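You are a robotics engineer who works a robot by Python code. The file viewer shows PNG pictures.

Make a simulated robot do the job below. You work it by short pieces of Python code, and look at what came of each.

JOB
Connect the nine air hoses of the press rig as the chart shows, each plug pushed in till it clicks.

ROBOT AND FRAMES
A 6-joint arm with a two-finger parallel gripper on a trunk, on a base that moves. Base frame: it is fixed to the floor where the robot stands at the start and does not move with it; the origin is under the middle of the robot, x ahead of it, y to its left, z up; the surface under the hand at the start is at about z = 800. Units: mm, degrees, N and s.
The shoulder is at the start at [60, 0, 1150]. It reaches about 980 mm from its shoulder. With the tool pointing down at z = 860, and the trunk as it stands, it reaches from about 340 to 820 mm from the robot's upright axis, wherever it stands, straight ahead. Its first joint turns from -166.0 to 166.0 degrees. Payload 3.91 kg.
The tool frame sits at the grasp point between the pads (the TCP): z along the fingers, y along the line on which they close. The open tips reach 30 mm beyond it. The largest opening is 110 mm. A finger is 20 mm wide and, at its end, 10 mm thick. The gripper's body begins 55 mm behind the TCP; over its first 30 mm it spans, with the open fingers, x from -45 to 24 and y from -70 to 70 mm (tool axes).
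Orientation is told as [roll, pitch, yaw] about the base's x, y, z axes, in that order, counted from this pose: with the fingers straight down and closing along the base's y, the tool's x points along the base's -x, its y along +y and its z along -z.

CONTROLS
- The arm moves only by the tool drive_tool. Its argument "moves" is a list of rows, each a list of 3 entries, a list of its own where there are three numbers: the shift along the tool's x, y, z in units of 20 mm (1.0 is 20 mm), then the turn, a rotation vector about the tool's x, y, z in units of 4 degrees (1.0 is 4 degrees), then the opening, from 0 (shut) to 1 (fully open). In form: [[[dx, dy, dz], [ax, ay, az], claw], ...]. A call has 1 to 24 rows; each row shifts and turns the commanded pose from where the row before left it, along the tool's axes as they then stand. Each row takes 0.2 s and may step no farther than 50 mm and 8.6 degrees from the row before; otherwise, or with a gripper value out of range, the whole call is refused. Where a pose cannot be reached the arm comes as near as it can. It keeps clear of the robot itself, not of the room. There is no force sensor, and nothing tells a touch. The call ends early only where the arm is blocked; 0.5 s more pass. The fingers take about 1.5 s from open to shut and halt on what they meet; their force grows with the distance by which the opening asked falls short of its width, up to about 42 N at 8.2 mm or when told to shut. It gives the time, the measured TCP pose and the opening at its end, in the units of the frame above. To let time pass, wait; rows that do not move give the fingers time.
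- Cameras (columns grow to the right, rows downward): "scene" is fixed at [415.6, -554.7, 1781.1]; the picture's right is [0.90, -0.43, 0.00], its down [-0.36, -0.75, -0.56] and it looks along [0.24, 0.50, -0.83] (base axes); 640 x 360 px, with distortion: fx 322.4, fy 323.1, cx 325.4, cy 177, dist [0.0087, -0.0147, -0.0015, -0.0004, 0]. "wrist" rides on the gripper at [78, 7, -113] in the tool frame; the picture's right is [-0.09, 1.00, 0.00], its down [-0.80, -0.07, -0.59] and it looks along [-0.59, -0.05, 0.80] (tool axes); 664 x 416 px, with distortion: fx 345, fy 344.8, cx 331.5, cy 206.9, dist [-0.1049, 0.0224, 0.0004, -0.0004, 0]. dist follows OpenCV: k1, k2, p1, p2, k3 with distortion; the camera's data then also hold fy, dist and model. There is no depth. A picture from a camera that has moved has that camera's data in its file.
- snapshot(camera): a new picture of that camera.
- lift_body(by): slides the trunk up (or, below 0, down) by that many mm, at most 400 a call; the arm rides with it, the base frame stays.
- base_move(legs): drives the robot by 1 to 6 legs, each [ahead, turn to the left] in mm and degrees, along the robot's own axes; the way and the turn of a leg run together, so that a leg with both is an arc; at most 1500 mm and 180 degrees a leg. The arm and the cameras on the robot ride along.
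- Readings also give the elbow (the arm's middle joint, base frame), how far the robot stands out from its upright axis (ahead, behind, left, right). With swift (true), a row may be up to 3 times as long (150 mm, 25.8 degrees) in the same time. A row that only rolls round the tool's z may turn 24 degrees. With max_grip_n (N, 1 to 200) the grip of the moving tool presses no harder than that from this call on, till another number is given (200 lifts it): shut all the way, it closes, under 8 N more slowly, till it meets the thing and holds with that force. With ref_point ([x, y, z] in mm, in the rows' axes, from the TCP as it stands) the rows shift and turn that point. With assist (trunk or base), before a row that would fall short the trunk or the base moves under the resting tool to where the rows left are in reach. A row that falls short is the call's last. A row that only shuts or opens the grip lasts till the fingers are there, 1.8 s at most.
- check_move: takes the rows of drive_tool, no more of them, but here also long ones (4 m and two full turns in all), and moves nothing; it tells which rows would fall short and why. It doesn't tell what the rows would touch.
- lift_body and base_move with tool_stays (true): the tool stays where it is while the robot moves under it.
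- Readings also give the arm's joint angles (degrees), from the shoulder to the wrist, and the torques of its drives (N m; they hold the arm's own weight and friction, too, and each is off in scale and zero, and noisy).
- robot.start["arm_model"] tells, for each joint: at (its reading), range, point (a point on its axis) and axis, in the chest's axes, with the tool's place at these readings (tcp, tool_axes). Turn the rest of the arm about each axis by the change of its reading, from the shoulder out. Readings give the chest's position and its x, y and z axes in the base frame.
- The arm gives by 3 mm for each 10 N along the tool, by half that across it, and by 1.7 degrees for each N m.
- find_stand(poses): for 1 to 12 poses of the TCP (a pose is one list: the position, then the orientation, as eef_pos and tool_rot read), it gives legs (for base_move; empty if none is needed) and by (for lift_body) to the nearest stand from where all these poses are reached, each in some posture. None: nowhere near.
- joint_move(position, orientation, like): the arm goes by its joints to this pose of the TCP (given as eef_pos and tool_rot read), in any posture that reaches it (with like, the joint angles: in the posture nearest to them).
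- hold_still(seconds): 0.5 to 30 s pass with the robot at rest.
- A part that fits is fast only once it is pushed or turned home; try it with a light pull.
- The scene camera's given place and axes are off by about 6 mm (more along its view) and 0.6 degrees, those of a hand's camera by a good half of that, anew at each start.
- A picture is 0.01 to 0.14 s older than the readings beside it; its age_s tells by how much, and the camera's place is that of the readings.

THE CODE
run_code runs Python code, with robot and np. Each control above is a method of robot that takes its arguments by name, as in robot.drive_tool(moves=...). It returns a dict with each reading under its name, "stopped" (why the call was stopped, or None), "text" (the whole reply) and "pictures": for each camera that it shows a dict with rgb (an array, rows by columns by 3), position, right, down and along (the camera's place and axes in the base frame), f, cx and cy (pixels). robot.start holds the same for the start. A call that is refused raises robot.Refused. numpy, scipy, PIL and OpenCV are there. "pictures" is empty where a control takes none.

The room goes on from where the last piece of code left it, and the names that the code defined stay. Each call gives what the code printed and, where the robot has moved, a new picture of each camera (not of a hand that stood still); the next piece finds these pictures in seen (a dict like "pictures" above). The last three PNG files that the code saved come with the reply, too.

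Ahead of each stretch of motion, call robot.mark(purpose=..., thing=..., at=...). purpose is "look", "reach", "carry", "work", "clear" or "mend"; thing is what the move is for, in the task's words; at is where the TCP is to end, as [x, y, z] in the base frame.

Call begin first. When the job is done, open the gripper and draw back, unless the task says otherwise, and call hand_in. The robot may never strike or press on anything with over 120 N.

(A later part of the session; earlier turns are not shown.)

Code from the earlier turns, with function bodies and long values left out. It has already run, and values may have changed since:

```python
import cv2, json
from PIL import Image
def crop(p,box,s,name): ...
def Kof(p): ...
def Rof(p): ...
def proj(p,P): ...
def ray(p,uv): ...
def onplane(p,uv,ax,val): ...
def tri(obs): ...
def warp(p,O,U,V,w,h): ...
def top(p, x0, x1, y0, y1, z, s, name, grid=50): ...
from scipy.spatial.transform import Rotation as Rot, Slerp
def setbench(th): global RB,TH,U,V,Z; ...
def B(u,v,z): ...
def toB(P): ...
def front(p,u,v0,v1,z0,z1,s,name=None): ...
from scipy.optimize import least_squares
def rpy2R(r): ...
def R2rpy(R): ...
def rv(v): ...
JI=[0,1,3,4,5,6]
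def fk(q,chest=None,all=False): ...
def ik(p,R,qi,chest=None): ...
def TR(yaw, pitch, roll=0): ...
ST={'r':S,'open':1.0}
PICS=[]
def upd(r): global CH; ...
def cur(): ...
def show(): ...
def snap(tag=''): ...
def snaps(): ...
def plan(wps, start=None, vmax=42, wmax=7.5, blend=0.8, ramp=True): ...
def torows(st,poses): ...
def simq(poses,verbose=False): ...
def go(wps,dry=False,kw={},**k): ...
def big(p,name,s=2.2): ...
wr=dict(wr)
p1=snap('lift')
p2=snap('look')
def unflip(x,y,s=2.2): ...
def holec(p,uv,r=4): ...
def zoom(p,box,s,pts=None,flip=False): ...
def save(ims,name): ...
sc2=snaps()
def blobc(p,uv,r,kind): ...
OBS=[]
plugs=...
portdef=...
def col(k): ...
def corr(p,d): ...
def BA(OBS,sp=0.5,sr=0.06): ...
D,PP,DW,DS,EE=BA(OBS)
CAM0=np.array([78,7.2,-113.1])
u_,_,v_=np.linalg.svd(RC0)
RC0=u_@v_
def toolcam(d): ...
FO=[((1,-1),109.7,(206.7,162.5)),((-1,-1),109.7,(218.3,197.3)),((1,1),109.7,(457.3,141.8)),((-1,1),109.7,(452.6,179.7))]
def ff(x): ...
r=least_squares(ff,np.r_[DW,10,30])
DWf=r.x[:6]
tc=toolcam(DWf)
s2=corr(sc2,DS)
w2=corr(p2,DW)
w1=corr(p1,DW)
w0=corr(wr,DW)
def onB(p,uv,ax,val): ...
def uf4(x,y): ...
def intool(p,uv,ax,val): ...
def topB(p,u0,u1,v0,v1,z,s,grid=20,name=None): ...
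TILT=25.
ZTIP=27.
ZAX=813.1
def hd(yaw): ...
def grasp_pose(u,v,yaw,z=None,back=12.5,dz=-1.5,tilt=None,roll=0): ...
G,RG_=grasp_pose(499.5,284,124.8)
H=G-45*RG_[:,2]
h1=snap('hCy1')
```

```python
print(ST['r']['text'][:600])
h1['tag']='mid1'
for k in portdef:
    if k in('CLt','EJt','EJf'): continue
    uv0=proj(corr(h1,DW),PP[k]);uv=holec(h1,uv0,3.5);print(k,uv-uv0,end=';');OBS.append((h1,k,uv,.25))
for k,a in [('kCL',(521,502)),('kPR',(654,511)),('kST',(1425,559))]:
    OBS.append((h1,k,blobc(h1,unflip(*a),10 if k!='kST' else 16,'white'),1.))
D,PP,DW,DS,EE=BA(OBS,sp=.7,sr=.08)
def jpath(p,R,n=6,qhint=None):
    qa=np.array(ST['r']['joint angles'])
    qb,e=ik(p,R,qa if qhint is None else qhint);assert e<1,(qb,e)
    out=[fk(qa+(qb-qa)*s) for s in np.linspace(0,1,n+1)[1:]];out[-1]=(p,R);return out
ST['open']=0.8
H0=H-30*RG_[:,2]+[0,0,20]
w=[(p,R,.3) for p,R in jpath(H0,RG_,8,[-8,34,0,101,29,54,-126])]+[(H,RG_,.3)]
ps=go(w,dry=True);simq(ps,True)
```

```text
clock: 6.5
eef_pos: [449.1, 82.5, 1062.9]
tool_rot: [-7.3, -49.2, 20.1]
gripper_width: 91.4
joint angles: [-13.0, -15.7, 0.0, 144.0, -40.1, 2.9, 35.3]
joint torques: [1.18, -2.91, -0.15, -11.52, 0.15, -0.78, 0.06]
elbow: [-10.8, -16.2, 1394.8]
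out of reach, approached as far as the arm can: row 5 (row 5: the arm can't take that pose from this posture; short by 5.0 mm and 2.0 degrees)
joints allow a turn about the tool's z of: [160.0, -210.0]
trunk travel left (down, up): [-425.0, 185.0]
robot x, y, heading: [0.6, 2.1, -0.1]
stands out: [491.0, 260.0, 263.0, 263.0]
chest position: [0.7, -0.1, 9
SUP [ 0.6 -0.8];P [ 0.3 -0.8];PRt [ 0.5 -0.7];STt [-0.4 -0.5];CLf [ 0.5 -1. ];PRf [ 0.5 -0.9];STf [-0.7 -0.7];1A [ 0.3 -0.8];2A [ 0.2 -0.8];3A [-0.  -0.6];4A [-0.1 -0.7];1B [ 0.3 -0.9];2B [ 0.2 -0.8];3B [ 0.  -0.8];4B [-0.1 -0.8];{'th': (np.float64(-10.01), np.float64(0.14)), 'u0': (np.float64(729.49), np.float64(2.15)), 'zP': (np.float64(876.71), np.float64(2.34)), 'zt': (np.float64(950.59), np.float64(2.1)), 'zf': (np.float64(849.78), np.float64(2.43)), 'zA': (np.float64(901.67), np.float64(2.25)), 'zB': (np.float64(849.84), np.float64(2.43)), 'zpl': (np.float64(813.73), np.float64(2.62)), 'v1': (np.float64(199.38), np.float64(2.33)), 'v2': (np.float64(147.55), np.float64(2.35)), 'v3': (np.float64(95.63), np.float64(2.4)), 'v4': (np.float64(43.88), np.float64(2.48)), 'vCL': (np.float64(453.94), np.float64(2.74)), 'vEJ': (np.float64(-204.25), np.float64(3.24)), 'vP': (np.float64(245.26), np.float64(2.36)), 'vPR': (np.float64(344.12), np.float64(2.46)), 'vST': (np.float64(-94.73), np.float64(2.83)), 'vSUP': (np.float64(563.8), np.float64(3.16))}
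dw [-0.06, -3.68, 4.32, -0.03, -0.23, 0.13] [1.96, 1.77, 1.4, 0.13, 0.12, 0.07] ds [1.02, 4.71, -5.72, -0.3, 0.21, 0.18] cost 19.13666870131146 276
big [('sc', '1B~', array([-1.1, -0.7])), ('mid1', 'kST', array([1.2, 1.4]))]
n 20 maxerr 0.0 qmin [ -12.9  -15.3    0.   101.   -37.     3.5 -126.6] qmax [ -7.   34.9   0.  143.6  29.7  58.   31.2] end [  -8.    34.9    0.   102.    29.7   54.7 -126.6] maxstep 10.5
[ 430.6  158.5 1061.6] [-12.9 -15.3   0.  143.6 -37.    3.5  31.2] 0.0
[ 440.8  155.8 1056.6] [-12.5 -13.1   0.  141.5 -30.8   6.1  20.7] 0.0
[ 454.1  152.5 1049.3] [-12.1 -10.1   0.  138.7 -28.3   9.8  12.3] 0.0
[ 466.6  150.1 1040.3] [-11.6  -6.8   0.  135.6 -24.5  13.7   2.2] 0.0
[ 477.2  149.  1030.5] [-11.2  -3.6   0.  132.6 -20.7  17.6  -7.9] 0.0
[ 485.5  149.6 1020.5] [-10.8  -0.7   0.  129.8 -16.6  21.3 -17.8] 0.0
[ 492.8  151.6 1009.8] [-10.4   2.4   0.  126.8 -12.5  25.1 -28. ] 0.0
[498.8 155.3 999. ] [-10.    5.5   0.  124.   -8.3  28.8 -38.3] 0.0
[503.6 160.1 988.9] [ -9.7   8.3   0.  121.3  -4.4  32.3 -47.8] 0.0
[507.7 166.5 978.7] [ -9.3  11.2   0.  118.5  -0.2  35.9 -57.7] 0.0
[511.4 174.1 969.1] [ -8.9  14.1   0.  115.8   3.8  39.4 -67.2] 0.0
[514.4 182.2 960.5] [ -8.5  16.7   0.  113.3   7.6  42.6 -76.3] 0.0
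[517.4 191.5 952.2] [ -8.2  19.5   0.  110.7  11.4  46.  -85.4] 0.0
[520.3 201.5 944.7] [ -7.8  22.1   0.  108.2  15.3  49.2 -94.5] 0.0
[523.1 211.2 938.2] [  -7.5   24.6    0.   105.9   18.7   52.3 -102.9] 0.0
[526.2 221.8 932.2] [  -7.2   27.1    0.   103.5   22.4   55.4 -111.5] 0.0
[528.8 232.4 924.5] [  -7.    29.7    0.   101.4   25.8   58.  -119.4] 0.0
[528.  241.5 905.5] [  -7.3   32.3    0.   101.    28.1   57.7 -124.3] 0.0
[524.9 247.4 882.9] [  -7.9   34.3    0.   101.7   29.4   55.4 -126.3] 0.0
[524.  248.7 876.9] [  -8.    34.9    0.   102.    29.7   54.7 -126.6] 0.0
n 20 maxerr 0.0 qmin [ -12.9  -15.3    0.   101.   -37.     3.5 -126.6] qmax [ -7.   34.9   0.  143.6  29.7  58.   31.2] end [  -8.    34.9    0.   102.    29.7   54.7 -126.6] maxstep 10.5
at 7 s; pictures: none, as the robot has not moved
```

```python
def simq(poses,verbose=False):
    q=np.array(ST['r']['joint angles']);Qs=[q];E=[]
    for p,R,o in poses:
        q,e=ik(p,R,q);Qs.append(q);E.append(e)
        if verbose: print(toB(p),q,round(e,1))
    Qs=np.array(Qs);ms=np.abs(np.diff(Qs,axis=0)).max()
    print('n',len(poses),'maxerr',round(max(E),1),'min',Qs.min(0)[JI],'max',Qs.max(0)[JI],'step',round(ms,1))
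    return max(E),ms
def go(wps,dry=False,kw={},start=None,quiet=False,**k):
    if start is None: start=ST.get('cmd')
    st,poses=plan(wps,start=start,**k)
    if dry: simq(poses,dry==2);return poses
    e,ms=simq(poses)
    if e>2 or ms>15: raise Exception('unreachable or too fast')
    return send(st,poses,kw)
def send(st,poses,kw={}):
    rows=torows(st,poses)
    n=int(np.ceil(len(rows)/24));m=int(np.ceil(len(rows)/n));bad=False
    for i in range(0,len(rows),m):
        r=upd(robot.drive_tool(moves=rows[i:i+m],**kw));ST['open']=rows[min(i+m,len(rows))-1][2]
        if r['stopped'] or 'out of reach' in r['text'] or 'block' in r['text']: print('STOPPED',r['text']);bad=True;break
    ST['cmd']=None if bad else poses[-1][:2]
    p,R=cur();print('err',toB(p-poses[-1][0]),np.round(np.degrees(Rot.from_matrix(R@poses[-1][1].T).as_rotvec()),2).tolist());show()
    if bad: raise Exception('stopped')
    return r
ST['cmd']=None
G,RG_=grasp_pose(499,282.5,124.8);H=G-45*RG_[:,2]
w=[(p,R,.3) for p,R in jpath(H-30*RG_[:,2]+[0,0,20],RG_,8,[-8,34,0,101,29,54,-126])]+[(H,RG_,.3)]
robot.mark(purpose='reach',thing='first plug of the centre yellow hose',at=G.tolist())
go(w)
h1=snap('hCy1');big(h1,'a.png')
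topB(corr(h1,DWf),450,560,210,320,813,8,10,'b.png');
```

```text
n 20 maxerr 0.0 min [ -13.   -15.7  101.2  -40.1    2.9 -126.8] max [ -6.8  34.8 144.   29.7  57.9  35.3] step 10.5
err [-3.1  0.9  0. ] [0.0, 0.0, -0.2]
t 11.0 stop None B [520.4 248.1 876.9] rot [0.0, -25.0, 114.6] w 33.4 q [-8.0, 34.7, 0.0, 102.3, 29.7, 54.6, -126.7] tq [0.93, -15.81, 0.0, -9.38, 0.49, 0.17, 0.08]
at 11 s; pictures: scene, wrist, a.png, b.png
```

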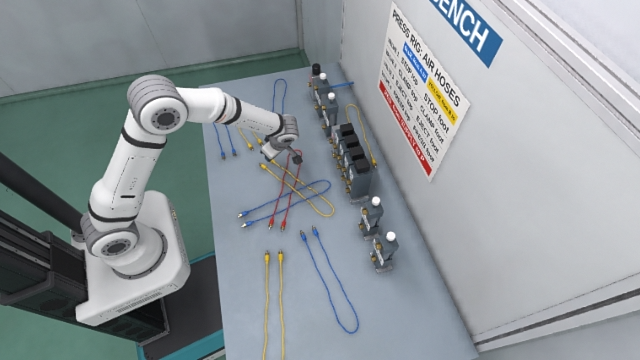

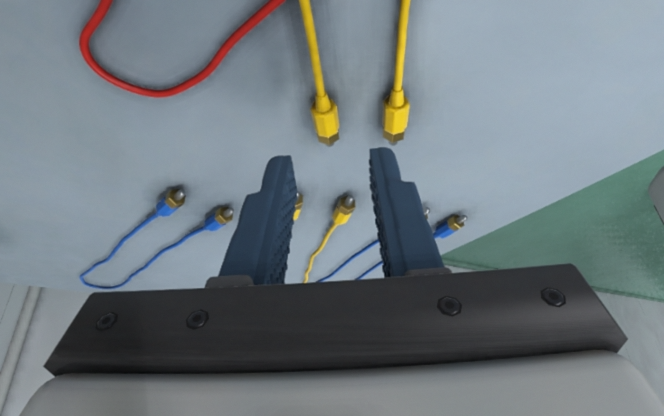

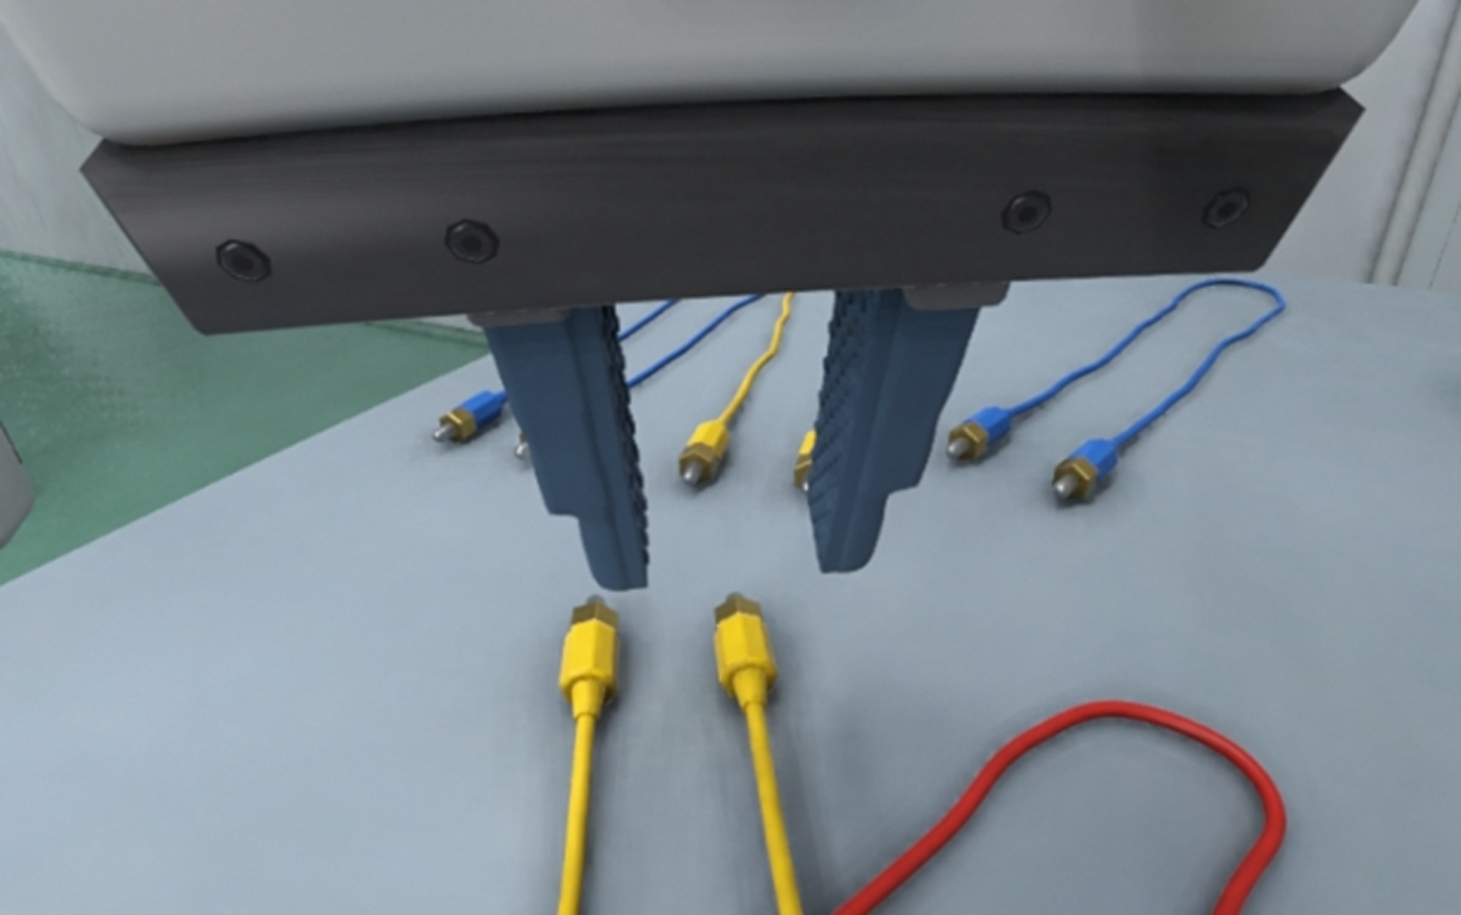

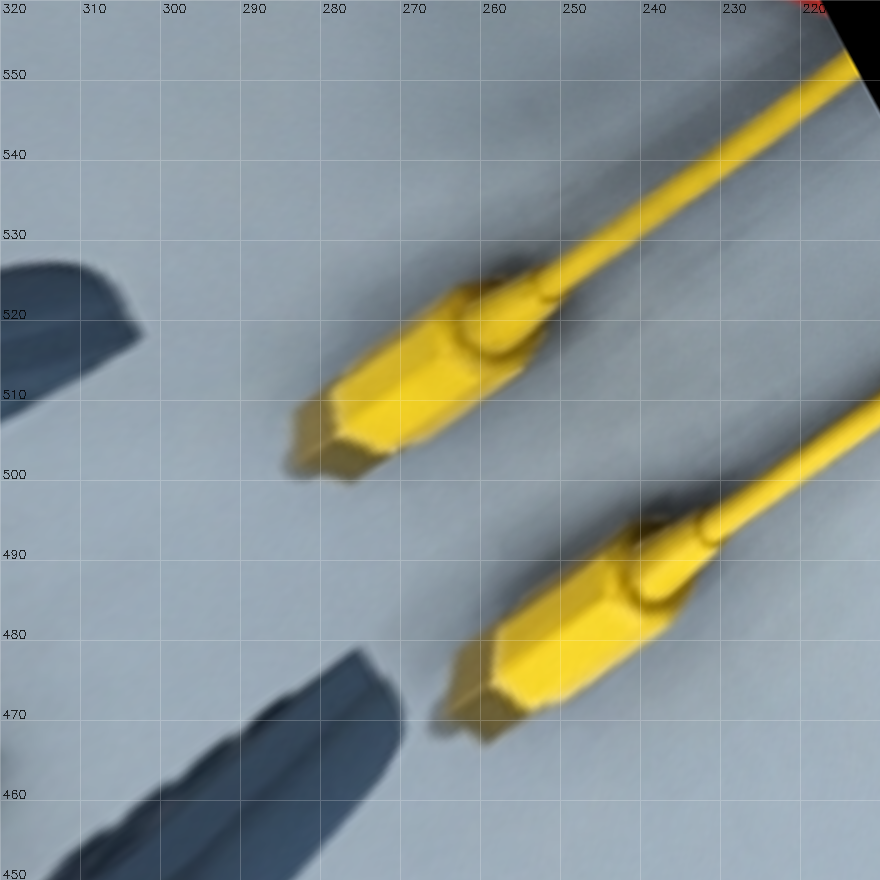

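```python
save([zoom(h1,(300,75,350,160),10),zoom(h1,(370,75,420,160),10)],'a.png')
save([zoom(h1,(145,175,245,235),10),zoom(h1,(320,180,365,240),10)],'b.png')
save([zoom(p1,(295,105,370,230),8),zoom(p1,(245,190,290,240),12)],'c.png')
print(h1['R'].T@(h1['position']-ST['cmd'][0]),toB(fk(ST['r']['joint angles'])[0]),toB(ST['cmd'][0]),ST['r']['chest position'])
```

```text
[  77.2    6.7 -111.8] [522.7 247.7 876.6] [523.5 247.2 876.9] [0.9, -0.1, 999.9]
at 11 s; pictures: a.png, b.png, c.png
```

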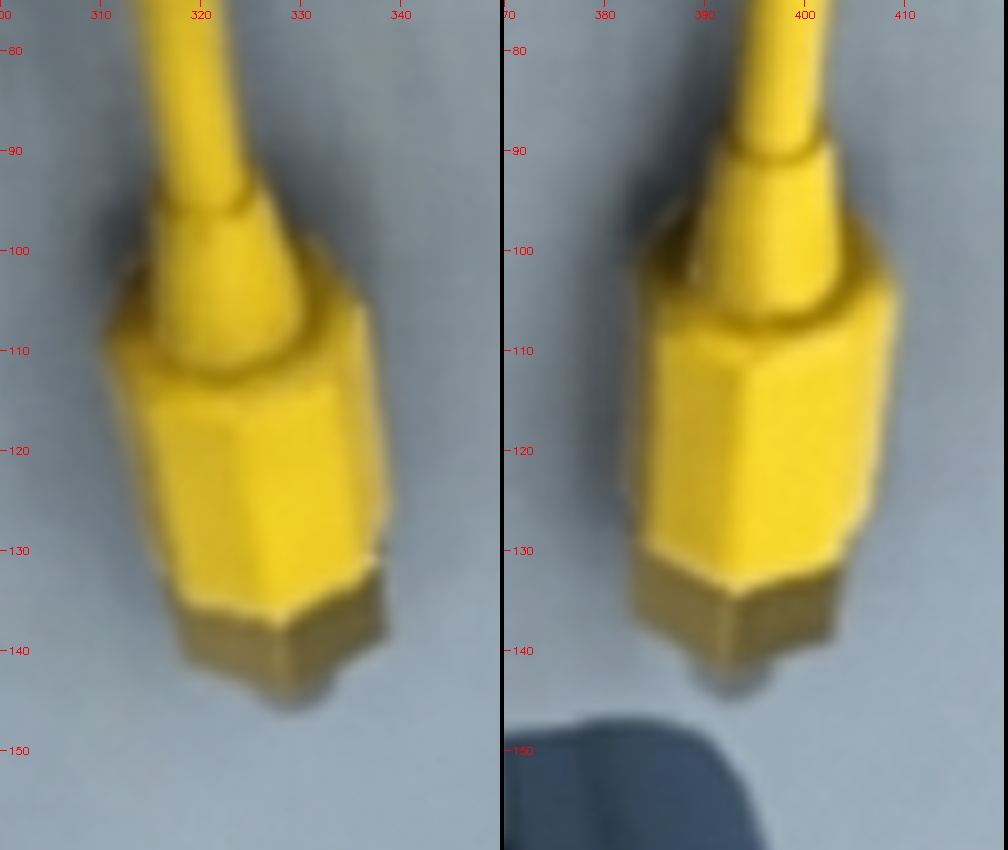

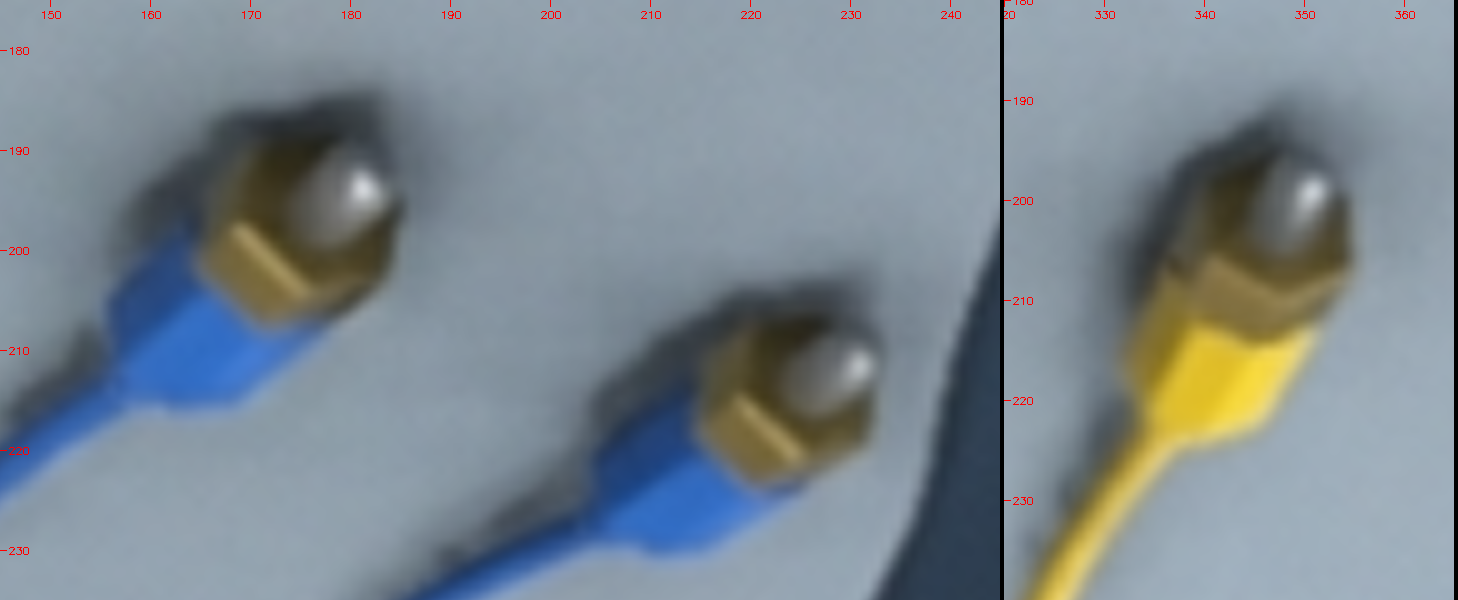

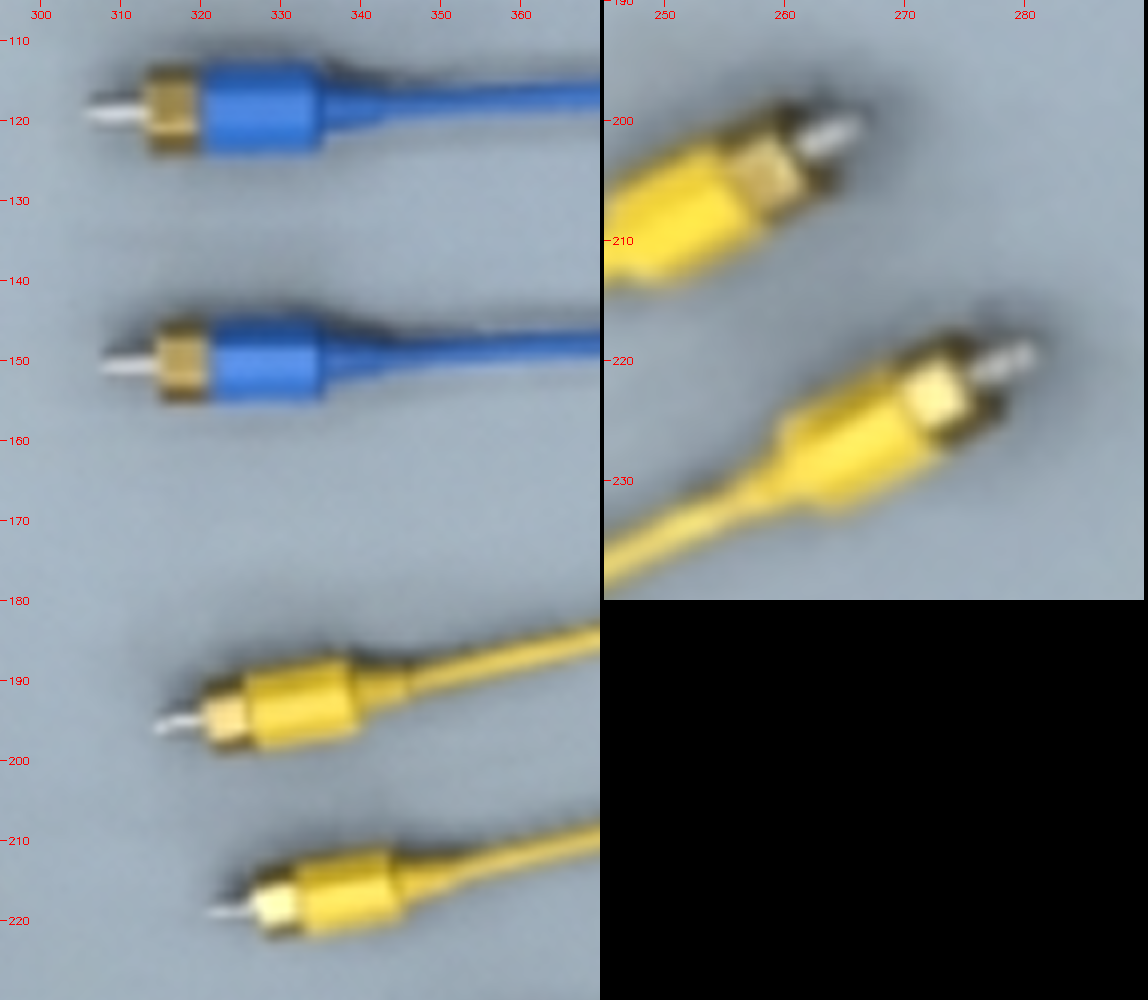

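```python
from scipy.spatial import ConvexHull
SH=dict(rp=3.,Lp=10.,Lc=8.,Lb=27.,af=13.5,afc=13.2,r1=4.,r2=2.9,Lk=36.,rh=2.2)
def ring(x,r,n,ph=0): a=ph+np.arange(n)*2*np.pi/n;return np.c_[np.full(n,x),r*np.sin(a),r*np.cos(a)]
def prism(x0,x1,r0,r1,n,lab,groups):
    A=ring(x0,r0,n);Bq=ring(x1,r1,n);F=[]
    for i in range(n):
        j=(i+1)%n;a=(i+.5)*2*np.pi/n
        F.append((np.array([A[i],A[j],Bq[j],Bq[i]]),np.array([(r0-r1)/(x1-x0),np.sin(a),np.cos(a)]),lab+i*groups//n))
    F.append((A,np.array([-1.,0,0]),lab+groups));F.append((Bq,np.array([1.,0,0]),lab+groups+1))
    return F
def plugparts(s):
    k=1/np.sqrt(3)
    pin=np.vstack([ring(0,s['rp'],12)]+[ring(s['Lp']-s['rp']+s['rp']*np.sin(a),s['rp']*np.cos(a),12) for a in(0,.4,.8,1.2,1.5)])
    return [(-40,prism(-s['Lk']-7,-s['Lk'],s['rh'],s['rh'],12,1,4)),(-31,prism(-s['Lk'],-s['Lb'],s['r2'],s['r1'],12,7,6)),
      (-17,prism(-s['Lb'],-s['Lc'],s['af']*k,s['af']*k,6,15,6)),(-4,prism(-s['Lc'],0,s['afc']*k,s['afc']*k,6,23,6)),(5,[(pin,None,31)])]
NL=40;SS=5
def raster(cam,O,Rp,box,s=None,extra=None):
    s=s or SH;x0,y0,x1,y1=box;L=np.zeros(((y1-y0)*SS,(x1-x0)*SS),np.uint8)
    c=Rp.T@(cam['position']-O);polys=[]
    for xc,F in sorted(plugparts(s),key=lambda t:-abs(t[0]-c[0])):
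        for Pn,n,lab in F:
            if n is not None and n@(c-Pn[0])<=0: continue
            polys.append((Pn,lab,n is None))
    allp=proj(cam,O+np.vstack([p[0] for p in polys])@Rp.T);i=0
    for Pn,lab,hull in polys:
        q=allp[i:i+len(Pn)];i+=len(Pn)
        q=np.round(((q-[x0,y0]+.5)*SS-.5)*16).astype(np.int32)
        if hull:q=cv2.convexHull(q)
        cv2.fillConvexPoly(L,q,int(lab),8,4)
    return L
def pframe(yaw,pitch=0,roll=0): return RB@rv([0,0,yaw])@rv([0,-pitch,0])@rv([roll,0,0])
CW=np.array([[.33,.33,.33],[1,-1,0],[.5,.5,-1]]).T*np.array([.6,1,1])
class Fit:
    def __init__(s,pic,cam,O,Rp,m=4,blur=.8,excl=None):
        s.pic=pic;s.blur=blur
        Pn=np.vstack([ring(-38,3,8),ring(-27,8,8),ring(0,8,8),ring(10,3,8)]);q=proj(cam,O+Pn@Rp.T)
        lo=np.maximum(np.floor(q.min(0)).astype(int)-m-3,0);hi=np.minimum(np.ceil(q.max(0)).astype(int)+m+4,[664,416]);s.box=(lo[0],lo[1],hi[0],hi[1])
        M=np.zeros((hi[1]-lo[1],hi[0]-lo[0]),np.uint8);cv2.fillConvexPoly(M,cv2.convexHull(np.round(q-lo).astype(np.int32)),1)
        s.M=cv2.dilate(M,cv2.getStructuringElement(2,(2*m+1,2*m+1)))>0
        if excl is not None: s.M&=~excl[lo[1]:hi[1],lo[0]:hi[0]]
        s.I=pic['rgb'][lo[1]:hi[1],lo[0]:hi[0]].astype(float)@CW
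        yy,xx=np.mgrid[:M.shape[0],:M.shape[1]];xx=xx/M.shape[1]*2-1;yy=yy/M.shape[0]*2-1;s.poly=[xx*0+1,xx,yy,xx*xx,xx*yy,yy*yy]
    def res(s,cam,O,Rp,sh=None,img=False):
        L=raster(cam,O,Rp,s.box,sh);h,w=s.M.shape
        idx=((np.arange(h*SS)//SS)[:,None]*w+(np.arange(w*SS)//SS)[None,:])*NL+L
        C=np.bincount(idx.ravel(),minlength=h*w*NL).reshape(h,w,NL).astype(np.float32)/SS**2
        use=np.nonzero(C.sum((0,1))>0)[0];C=cv2.GaussianBlur(np.ascontiguousarray(C[...,use]),(0,0),s.blur)
        bg=C[...,0];A=[bg*p for p in s.poly];sh_=cv2.GaussianBlur(1-bg,(0,0),2.5);A+=[bg*sh_*p for p in s.poly[:3]]
        A=np.concatenate([np.stack(A,-1),C[...,1:]],-1);Am=A[s.M]
        co=np.linalg.solve(Am.T@Am+1e-3*np.eye(Am.shape[1]),Am.T@s.I[s.M])
        if img: return np.clip((A@co)@np.linalg.inv(CW),0,255).astype(np.uint8)*s.M[...,None]
        return (Am@co-s.I[s.M]).ravel()
    def view(s,cam,O,Rp,z=6):
        x0,y0,x1,y1=s.box;a=cv2.resize(s.pic['rgb'][y0:y1,x0:x1],None,fx=SS*2,fy=SS*2,interpolation=cv2.INTER_CUBIC)
        L=cv2.resize(raster(cam,O,Rp,s.box),None,fx=2,fy=2,interpolation=0);L=np.where(L<15,np.minimum(L,1)+(L>=7),L)
        e=(L!=np.roll(L,1,0))|(L!=np.roll(L,1,1));a[e]=(255,0,255)
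        return np.ascontiguousarray(cv2.resize(a,None,fx=z/10,fy=z/10,interpolation=cv2.INTER_AREA)[::-1,::-1])
def gn(f,x,steps,it=12,verbose=False):
    x=np.array(x,float);steps=np.array(steps,float);r=f(x);lam=1e-3
    for k in range(it):
        J=np.stack([(f(x+steps*e)-f(x-steps*e))/2 for e in np.eye(len(x))],1);Hh=J.T@J;g=J.T@r;ok=False
        for t in range(5):
            d=-np.linalg.solve(Hh+lam*np.diag(np.diag(Hh))+1e-9*np.eye(len(x)),g);d*=min(1,6/np.abs(d).max());r2=f(x+d*steps)
            if r2@r2<r@r: x=x+d*steps;r=r2;lam/=3;ok=True;break
            lam=max(lam*10,.01)
        if verbose: print(k,r@r,x)
        if not ok or np.abs(d).max()<.1:break
    return x,r,Hh/np.outer(steps,steps)
import time
np.set_printoptions(precision=2,suppress=True,linewidth=170)
c1=corr(h1,DWf)
INIT={'Lb1':(-85,),'Lb2':(-83,),'Ly1':(-74,),'Ly2':(-74,),'Mb1':(-109,),'Mb2':(-107,),'Cy1':(124.8,),'Cy2':(121,),'Cb1':(-172,),'Cb2':(-172,),'r1':(-115,),'r2':(-117,)}
t0=time.time();ims=[];FITS=[]
def fit1(pic,cam,u,v,z,yaw,m=4,it=10,excl=None):
    x=np.array([u,v,yaw],float)
    for bl,mm in((1.5,m+3),(.8,m)):
        F=Fit(pic,cam,B(x[0],x[1],z),pframe(x[2]),mm,bl,excl)
        x,r,_=gn(lambda x:F.res(cam,B(x[0],x[1],z),pframe(x[2])),x,[.4,.4,1.2],it)
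    return x,F,np.sqrt(np.mean(r**2))
for k,(yaw,) in INIT.items():
    P=toB(PP[k]+17.5*hd(yaw))
    for pic in(p1,wr):
        cam=corr(pic,DWf);x,F,e=fit1(pic,cam,P[0],P[1],812,yaw,3);print(k,pic['tag'],x,round(e,1));FITS.append((k,pic,x,F))
        if pic is p1: ims.append(F.view(cam,B(x[0],x[1],812),pframe(x[2])))
print(time.time()-t0)
save(ims[:6],'a.png');save(ims[6:],'b.png')
```

```text
Lb1 lift [338.63 327.73 -83.26] 6.1
Lb1 start [339.65 328.47 -82.86] 5.3
Lb2 lift [382.08 332.14 -81.78] 5.9
Lb2 start [381.46 332.74 -83.52] 4.7
Ly1 lift [447.22 343.69 -71.67] 6.1
Ly1 start [447.22 345.   -72.81] 5.1
Ly2 lift [487.   355.32 -71.92] 6.0
Ly2 start [487.2  356.6  -72.07] 4.4
Mb1 lift [ 527.32  405.74 -105.46] 9.1
Mb1 start [ 526.01  405.11 -109.12] 6.5
Mb2 lift [ 567.18  394.14 -103.86] 8.6
Mb2 start [ 567.4   393.34 -104.77] 5.1
Cy1 lift [498.13 282.53 125.61] 7.8
Cy1 start [499.84 281.97 126.58] 6.7
Cy2 lift [466.4  263.6  123.36] 8.4
Cy2 start [467.5  263.95 123.73] 6.3
Cb1 lift [ 363.31   70.98 -161.88] 5.7
Cb1 start [ 364.43   73.42 -170.29] 7.8
Cb2 lift [ 371.23   32.45 -167.6 ] 5.4
Cb2 start [ 371.55   30.42 -166.97] 4.2
r1 lift [ 453.77    6.45 -116.09] 6.5
r1 start [ 454.69    5.65 -115.61] 5.3
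r2 lift [ 490.93  -12.37 -116.23] 5.6
r2 start [ 492.25  -13.31 -114.88] 4.8
4.9734532833099365
at 11 s; pictures: a.png, b.png
```

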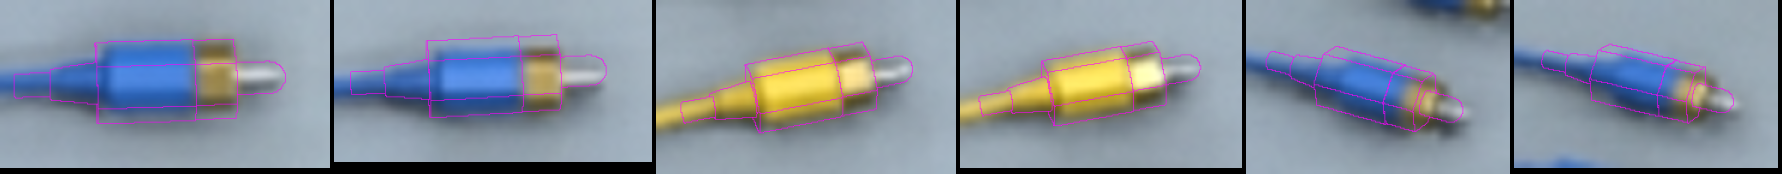

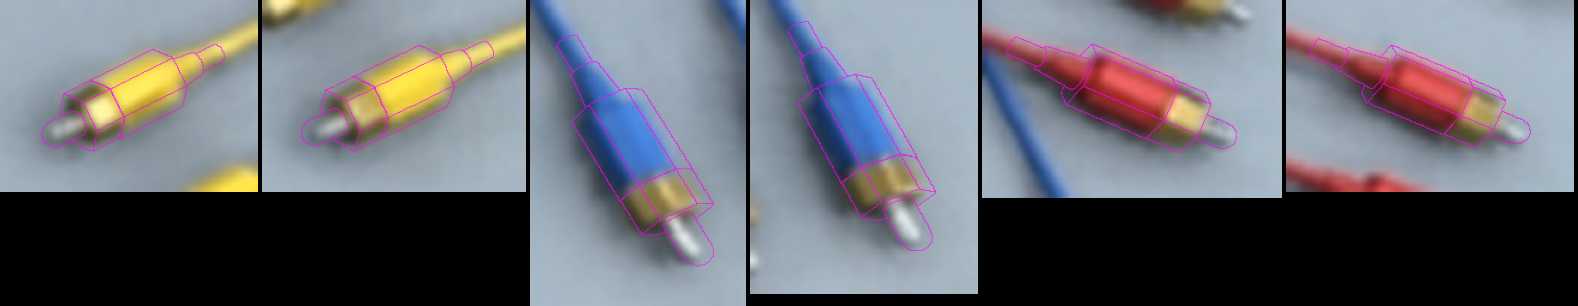

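```python
COL={'yellow':np.array([235,200,40.]),'blue':np.array([45,105,200.]),'red':np.array([185,40,40.])};BRASS=np.array([125,102,50.])
class Fit(Fit):
    color='yellow'
    def res(s,cam,O,Rp,sh=None,img=False):
        L=raster(cam,O,Rp,s.box,sh);h,w=s.M.shape
        idx=((np.arange(h*SS)//SS)[:,None]*w+(np.arange(w*SS)//SS)[None,:])*NL+L
        C=np.bincount(idx.ravel(),minlength=h*w*NL).reshape(h,w,NL).astype(np.float32)/SS**2
        use=np.nonzero(C.sum((0,1))>0)[0];C=cv2.GaussianBlur(np.ascontiguousarray(C[...,use]),(0,0),s.blur)
        bg=C[...,0];sh_=cv2.GaussianBlur(1-bg,(0,0),2.5);M=s.M;gray=np.array([140,155,165.])
        maps=[];cols=[];pri=[];wt=[]
        def add(m,c,p,w_): maps.append(m[M]);cols.append(c@CW);pri.append(p);wt.append(w_)
        for e in np.eye(3): add(bg,e*100,0,.1)
        for p in s.poly[1:]: add(bg*p,gray,0,1)
        for p in s.poly[:3]: add(bg*sh_*p,gray,0,5)
        cb=COL[s.color];body=C[...,(use>0)&(use<23)].sum(-1);br=C[...,(use>=23)&(use<31)].sum(-1)
        for e in np.eye(3): add(body,e*30,0,60);add(br,e*30,0,60)
        for i,l in enumerate(use):
            if l==0: continue
            if l<23: add(C[...,i],cb,.85,60);add(C[...,i],np.full(3,50.),0,80)
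            elif l<31: add(C[...,i],BRASS,.9,20);add(C[...,i],np.full(3,50.),0,50)
            else: add(C[...,i],np.full(3,120.),1,5)
        A=np.array(maps).T;Cc=np.array(cols);wt=np.array(wt,float);pri=np.array(pri,float);I=s.I[M]
        co=np.linalg.solve((A.T@A)*(Cc@Cc.T)+np.diag(wt**2),((A.T@I)*Cc).sum(1)+wt**2*pri)
        r=((A*co)@Cc-I).ravel()
        r=r/np.sqrt(1+np.abs(r)/25)
        return np.r_[r,np.sqrt(((wt*(co-pri))**2).sum())]
def fit1(pic,cam,u,v,z,yaw,color,m=4,it=10,excl=None,coarse=True):
    x=np.array([u,v,yaw],float)
    for bl,mm in((2,m+3),(.8,m))[0 if coarse else 1:]:
        F=Fit(pic,cam,B(x[0],x[1],z),pframe(x[2]),mm,bl,excl);F.color=color
        if bl>1: F.I=cv2.GaussianBlur(F.I,(0,0),1.8)
        x,r,_=gn(lambda x:F.res(cam,B(x[0],x[1],z),pframe(x[2])),x,[.4,.4,1.2],it)
    return x,F,np.sqrt(np.mean(r**2))
SH.update(Lb=26,Lk=35,af=13,afc=12.8)
FITS=[];ims=[];im2=[];zz=811
hinit={'Cy1':(325,120),'Cy2':(395,118),'Mb1':(215,220),'Mb2':(166,208),'Ly1':(342,215)}
for k,(yaw,) in INIT.items():
    P=toB(PP[k]+17*hd(yaw))
    for pic in(p1,wr,h1):
        cam=corr(pic,DWf)
        if pic is h1:
            if k not in hinit: continue
            P=onB(cam,hinit[k],2,zz+2)+17*toB(hd(yaw))
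        x,F,e=fit1(pic,cam,P[0],P[1],zz,yaw,plugs[k][2],3);print(k,pic['tag'],x,round(e,1));FITS.append([k,pic,x,F])
        if pic is p1: ims.append(F.view(cam,B(x[0],x[1],zz),pframe(x[2])))
        if pic is h1: im2.append(F.view(cam,B(x[0],x[1],zz),pframe(x[2])))
save(ims[:6],'a.png');save(ims[6:],'b.png');save(im2,'c.png')
```

```text
Lb1 lift [339.82 327.92 -82.73] 5.2
Lb1 start [339.2  328.3  -83.73] 4.7
Lb2 lift [380.96 331.98 -82.6 ] 5.3
Lb2 start [381.08 332.66 -83.  ] 5.0
Ly1 lift [447.75 344.54 -71.57] 6.0
Ly1 start [447.6  345.12 -72.62] 5.4
Ly1 hCy1 [454.78 337.75 -74.06] 8.1
Ly2 lift [487.34 356.42 -71.4 ] 6.5
Ly2 start [487.59 357.24 -71.61] 5.5
Mb1 lift [ 527.05  402.1  -103.33] 4.9
Mb1 start [ 527.12  402.74 -103.46] 4.7
Mb1 hCy1 [ 530.91  394.76 -106.99] 6.4
Mb2 lift [ 566.56  390.81 -103.42] 4.7
Mb2 start [ 567.13  391.57 -104.23] 4.3
Mb2 hCy1 [ 569.54  384.03 -107.52] 6.9
Cy1 lift [499.36 281.95 126.74] 6.8
Cy1 start [500.45 281.47 126.47] 6.3
Cy1 hCy1 [504.13 279.05 126.02] 9.5
Cy2 lift [467.69 262.76 123.2 ] 6.7
Cy2 start [468.   262.8  123.93] 6.2
Cy2 hCy1 [473.61 259.84 125.53] 10.2
Cb1 lift [ 363.07   73.05 -164.94] 5.5
Cb1 start [ 363.31   71.72 -163.78] 4.9
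Cb2 lift [ 371.51   33.38 -168.6 ] 5.2
Cb2 start [ 371.29   33.31 -170.44] 5.1
r1 lift [ 454.66    6.12 -115.2 ] 6.1
r1 start [ 455.23    5.33 -114.86] 5.9
r2 lift [ 490.89  -12.24 -117.49] 5.9
r2 start [ 491.9   -12.96 -115.87] 5.6
at 11 s; pictures: a.png, b.png, c.png
```

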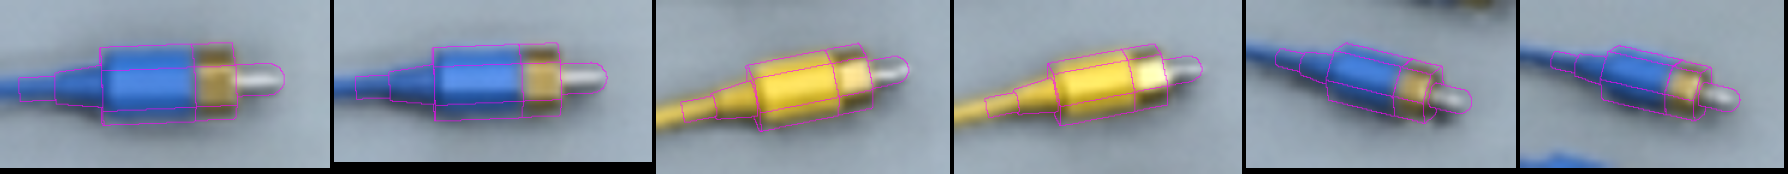

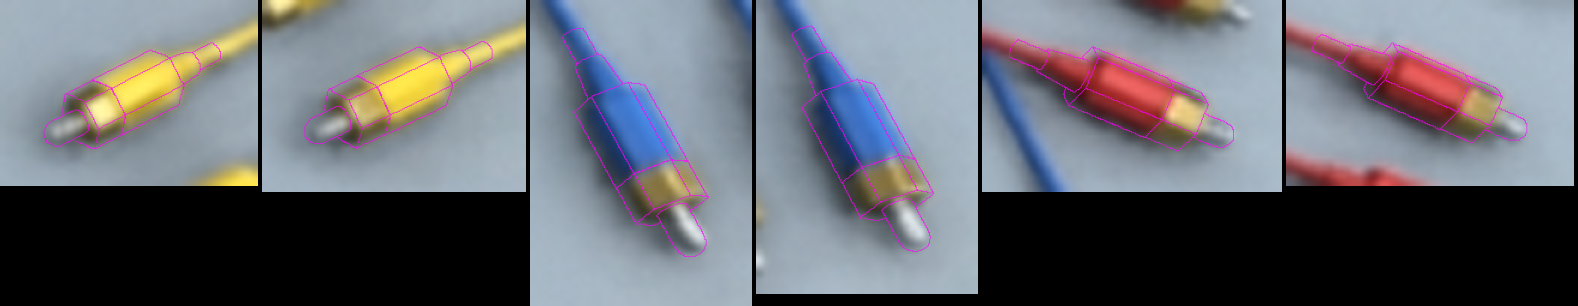

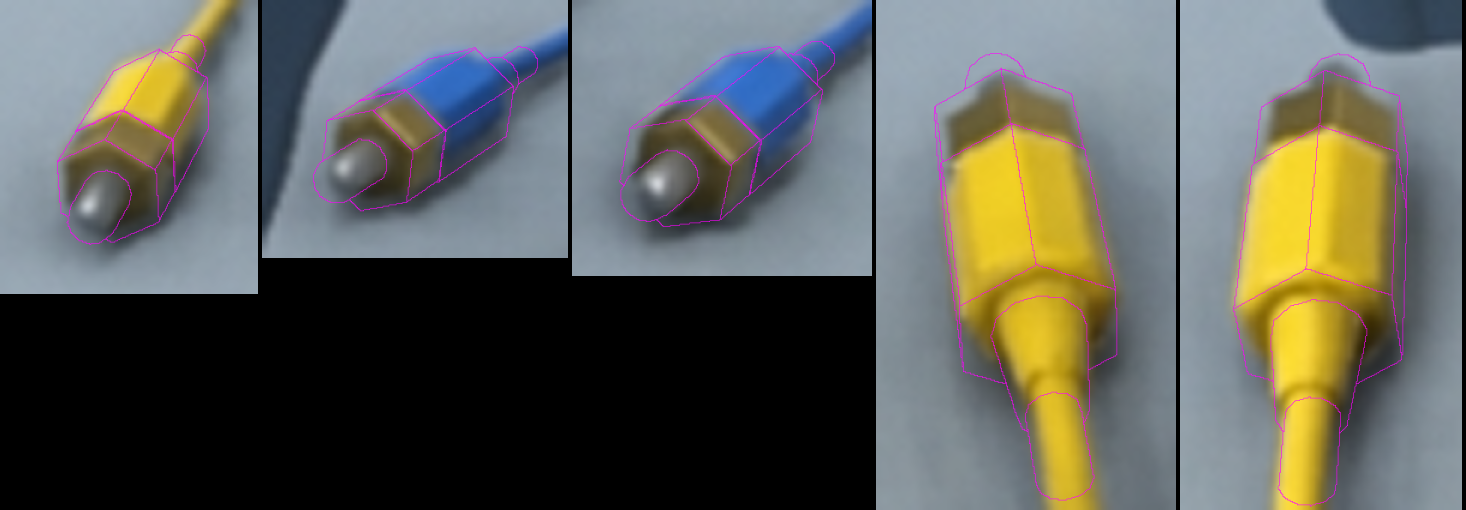

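```python
def avgcam(p):
    # nominal camera from the mean of the two noisy readings (and the commanded pose where known)
    Rc=Rof(p).T;Rt1=Rc@RC0;p1_=p['position']-Rt1@CAM0
    Rs=[Rt1,p['R']];Ps=[p1_,p['tcp']]
    if p.get('cmd') is not None: Rs.append(p['cmd'][1]);Ps.append(p['cmd'][0])
    R=Rot.from_matrix(Rs).mean().as_matrix();P=np.mean(Ps,0);return P,R
def camat(P,R,d):
    c=toolcam(d);q=dict(c);q['position']=P+R@c['position']
    for k in('right','down','along'):q[k]=R@c[k]
    return q
def camof(p,e=None):
    q=camat(*avgcam(p),DW+(0 if e is None else e));q['rgb']=p['rgb'];return q
def BA(OBS,sp=0.6,sr=0.07,pr=True):
    pics=[]
    for o in OBS:
        if not any(o[0] is q for q in pics): pics.append(o[0])
    wp=[p for p in pics if 'tcp' in p];AV=[avgcam(p) for p in wp]
    names=list(D.keys());x0=[D[n] for n in names]
    free=sorted(set(o[1] for o in OBS if o[1].rstrip('~') not in portdef));n0=len(x0)
    for k in free: x0+=list(PP[k] if k in PP else tri([(o[0],o[2]) for o in OBS if o[1]==k])[0])
    n1=len(x0);x0+=list(DW)+list(DS)+[0]*(6*len(wp))+[9.5,27];x0=np.array(x0,float)
    grp=[[o for o in OBS if o[0] is p] for p in pics]
    def un(x):
        D=dict(zip(names,x));th=np.radians(D['th']);Uu=np.array([np.cos(th),np.sin(th),0]);Vv=np.array([-Uu[1],Uu[0],0]);P={}
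        for k,z in portdef.items():
            P[k]=Uu*D['u0']+Vv*D['v'+col(k)]+Z*D[z];P[k+'~']=P[k]+Uu*4.5
        for i,k in enumerate(free):P[k]=x[n0+3*i:n0+3*i+3]
        return D,P
    def f(x,det=False):
        D,P=un(x);dw=x[n1:n1+6];ds=x[n1+6:n1+12];res=[];dd=[]
        for p,oo in zip(pics,grp):
            if 'tcp' in p:
                i=[j for j,q in enumerate(wp) if q is p][0];e=x[n1+12+6*i:n1+18+6*i];q=camat(*AV[i],dw+e);res+=list(e[:3]/sp)+list(e[3:]/sr)
            else:q=corr(p,ds)
            r=proj(q,np.array([P[o[1]] for o in oo]))-np.array([o[2] for o in oo])
            res+=list((r/np.array([o[3] for o in oo])[:,None]).ravel())
            if det: dd+=[(p.get('tag','sc'),o[1],np.round(a,1)) for o,a in zip(oo,r)]
        res+=list(dw[:3]/4)+list(dw[3:]/.35)+list(ds[:3]/7)+list(ds[3:]/.6)
        res+=[(P[k][2]-D['zpl'])/.3 for k in free if k in plugs]
        c=toolcam(dw)
        for (sx,sy),w,uv in FO: res+=list((proj(c,np.array([sx*x[-2],sy*w/2,x[-1]]))-uv)/.5)
        res+=[(x[-1]-29)/3]
        return dd if det else np.array(res)
    r=least_squares(f,x0,loss='soft_l1',f_scale=2,max_nfev=25)
    sd=np.sqrt(np.diag(np.linalg.pinv(r.jac.T@r.jac)))
    D_,P=un(r.x)
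    if pr:
        print(' '.join('%s %.2f(%.1f)'%(k,v,s) for (k,v),s in zip(D_.items(),sd)))
        print('dw',r.x[n1:n1+6],sd[n1:n1+6],'ds',r.x[n1+6:n1+12],'cost',r.cost,len(r.fun),'fing',r.x[-2:],sd[-2:],'cam',toolcam(r.x[n1:n1+6])['position'])
        print('big',[d for d in f(r.x,True) if np.abs(d[2]).max()>1.0])
    return D_,P,r.x[n1:n1+6],r.x[n1+6:n1+12],{p['tag']:r.x[n1+12+6*i:n1+18+6*i] for i,p in enumerate(wp)},r.x[-2:]
SH['ch']=1.5
def plugparts(s):
    k=1/np.sqrt(3)
    pin=np.vstack([ring(0,s['rp'],12)]+[ring(s['Lp']-s['rp']+s['rp']*np.sin(a),s['rp']*np.cos(a),12) for a in(0,.4,.8,1.2,1.5)])
    chf=[(P_,n,21 if l>=38 else l) for P_,n,l in prism(-s['Lb'],-s['Lb']+s['ch'],s['af']*k-s['ch'],s['af']*k,6,32,6)]
    return [(-40,prism(-s['Lk']-5,-s['Lk'],s['rh'],s['rh'],12,1,4)),(-31,prism(-s['Lk'],-s['Lb'],s['r2'],s['r1'],12,7,6)),(-25,[(P_,n,21) for P_,n,l in chf]),
      (-17,prism(-s['Lb']+s['ch'],-s['Lc'],s['af']*k,s['af']*k,6,15,6)),(-4,prism(-s['Lc'],0,s['afc']*k,s['afc']*k,6,23,6)),(5,[(pin,None,31)])]
cams={id(p):corr(p,DWf) for p in(p1,wr,h1)}
for rep in range(3):
    OBS=[o for o in OBS if not(o[1] in plugs and 'tcp' in o[0])]
    for k,pic,x,F in FITS: OBS.append((pic,k,proj(cams[id(pic)],B(x[0],x[1],zz)-17*hd(x[2])),.35 if pic is not h1 else .6))
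    D,PP,DW,DS,EE,FG=BA(OBS,pr=rep==2);zz=D['zpl'];cams={id(p):camof(p,EE[p['tag']]) for p in(p1,wr,h1)}
    if rep==2:break
    for t in FITS:
        k,pic,x,F=t;P=toB(PP[k]+17*hd(x[2]));t[2],t[3],e=fit1(pic,cams[id(pic)],P[0],P[1],zz,x[2],plugs[k][2],3,coarse=False)
    sub=[t for t in FITS if t[1] is h1 or (t[1] is p1 and t[0][0]=='L')];ks=list(SH)
    def fs(y):
        s=dict(zip(ks,y));return np.concatenate([t[3].res(cams[id(t[1])],B(y[len(ks)+2*i],y[len(ks)+2*i+1],zz),pframe(t[2][2]),s) for i,t in enumerate(sub)])
    y,r,_=gn(fs,[SH[k] for k in ks]+[a for t in sub for a in t[2][:2]],[.3]*(len(ks)+2*len(sub)),8);SH=dict(zip(ks,y));print({k:round(float(v),2) for k,v in SH.items()})
    for t in FITS:
        k,pic,x,F=t;t[2],t[3],e=fit1(pic,cams[id(pic)],x[0],x[1],zz,x[2],plugs[k][2],3,coarse=False)
print(EE)
for t in FITS:
    if t[0] in hinit: print(t[0],t[1]['tag'],t[2])
save([t[3].view(cams[id(h1)],B(*t[2][:2],zz),pframe(t[2][2])) for t in FITS if t[1] is h1],'a.png')
```

```text
{'rp': 2.31, 'Lp': 8.29, 'Lc': 7.56, 'Lb': 25.46, 'af': 11.66, 'afc': 11.12, 'r1': 4.68, 'r2': 1.6, 'Lk': 38.92, 'rh': 1.84, 'ch': 0.25}
{'rp': 2.17, 'Lp': 8.1, 'Lc': 7.57, 'Lb': 25.32, 'af': 11.55, 'afc': 10.93, 'r1': 4.57, 'r2': 1.52, 'Lk': 39.62, 'rh': 1.89, 'ch': 0.28}
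th -9.99(0.1) u0 731.04(1.3) zP 875.99(1.1) zt 949.96(1.0) zf 849.00(1.2) zA 900.97(1.1) zB 849.06(1.2) zpl 809.85(1.0) v1 199.05(1.3) v2 147.14(1.3) v3 95.14(1.3) v4 43.29(1.4) vCL 453.78(1.9) vEJ -205.43(2.0) vP 244.98(1.4) vPR 343.94(1.5) vST -95.62(1.7) vSUP 563.61(2.3)
dw [ 0.15 -3.95  5.08 -0.04 -0.24  0.08] [0.3  0.73 0.84 0.1  0.09 0.06] ds [-2.6   4.73 -7.31 -0.33  0.48 -0.03] cost 25.32263114988961 293 fing [ 9.53 26.23] [0.13 1.09] cam [  78.14    7.37 -106.66]
big [('sc', '1B~', array([-1.1, -0.7])), ('mid1', 'kST', array([1.3, 1.4]))]
{'look': array([ 0.1 , -0.12,  0.06,  0.  ,  0.02,  0.02]), 'start': array([ 0.09, -0.06,  0.11,  0.  ,  0.01,  0.01]), 'lift': array([ 0.05, -0.  , -0.28, -0.  , -0.02, -0.01]), 'mid1': array([-0.15, -0.43,  0.18,  0.03, -0.02,  0.01]), 'hCy1': array([ 0.12,  0.35, -0.23, -0.03,  0.01, -0.02])}
Ly1 lift [449.59 344.67 -71.7 ]
Ly1 start [449.26 344.6  -72.81]
Ly1 hCy1 [448.81 344.16 -75.26]
Mb1 lift [ 529.71  403.4  -103.16]
Mb1 start [ 529.3   403.34 -103.43]
Mb1 hCy1 [ 528.55  403.29 -107.75]
Mb2 lift [ 569.87  391.96 -102.67]
Mb2 start [ 569.49  392.16 -104.18]
Mb2 hCy1 [ 568.57  391.93 -107.48]
Cy1 lift [502.12 281.25 126.24]
Cy1 start [502.14 281.06 126.33]
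Cy1 hCy1 [501.2  281.55 126.52]
Cy2 lift [469.43 262.07 123.59]
Cy2 start [469.57 261.93 123.99]
Cy2 hCy1 [469.29 261.77 125.65]
at 11 s; pictures: a.png
```

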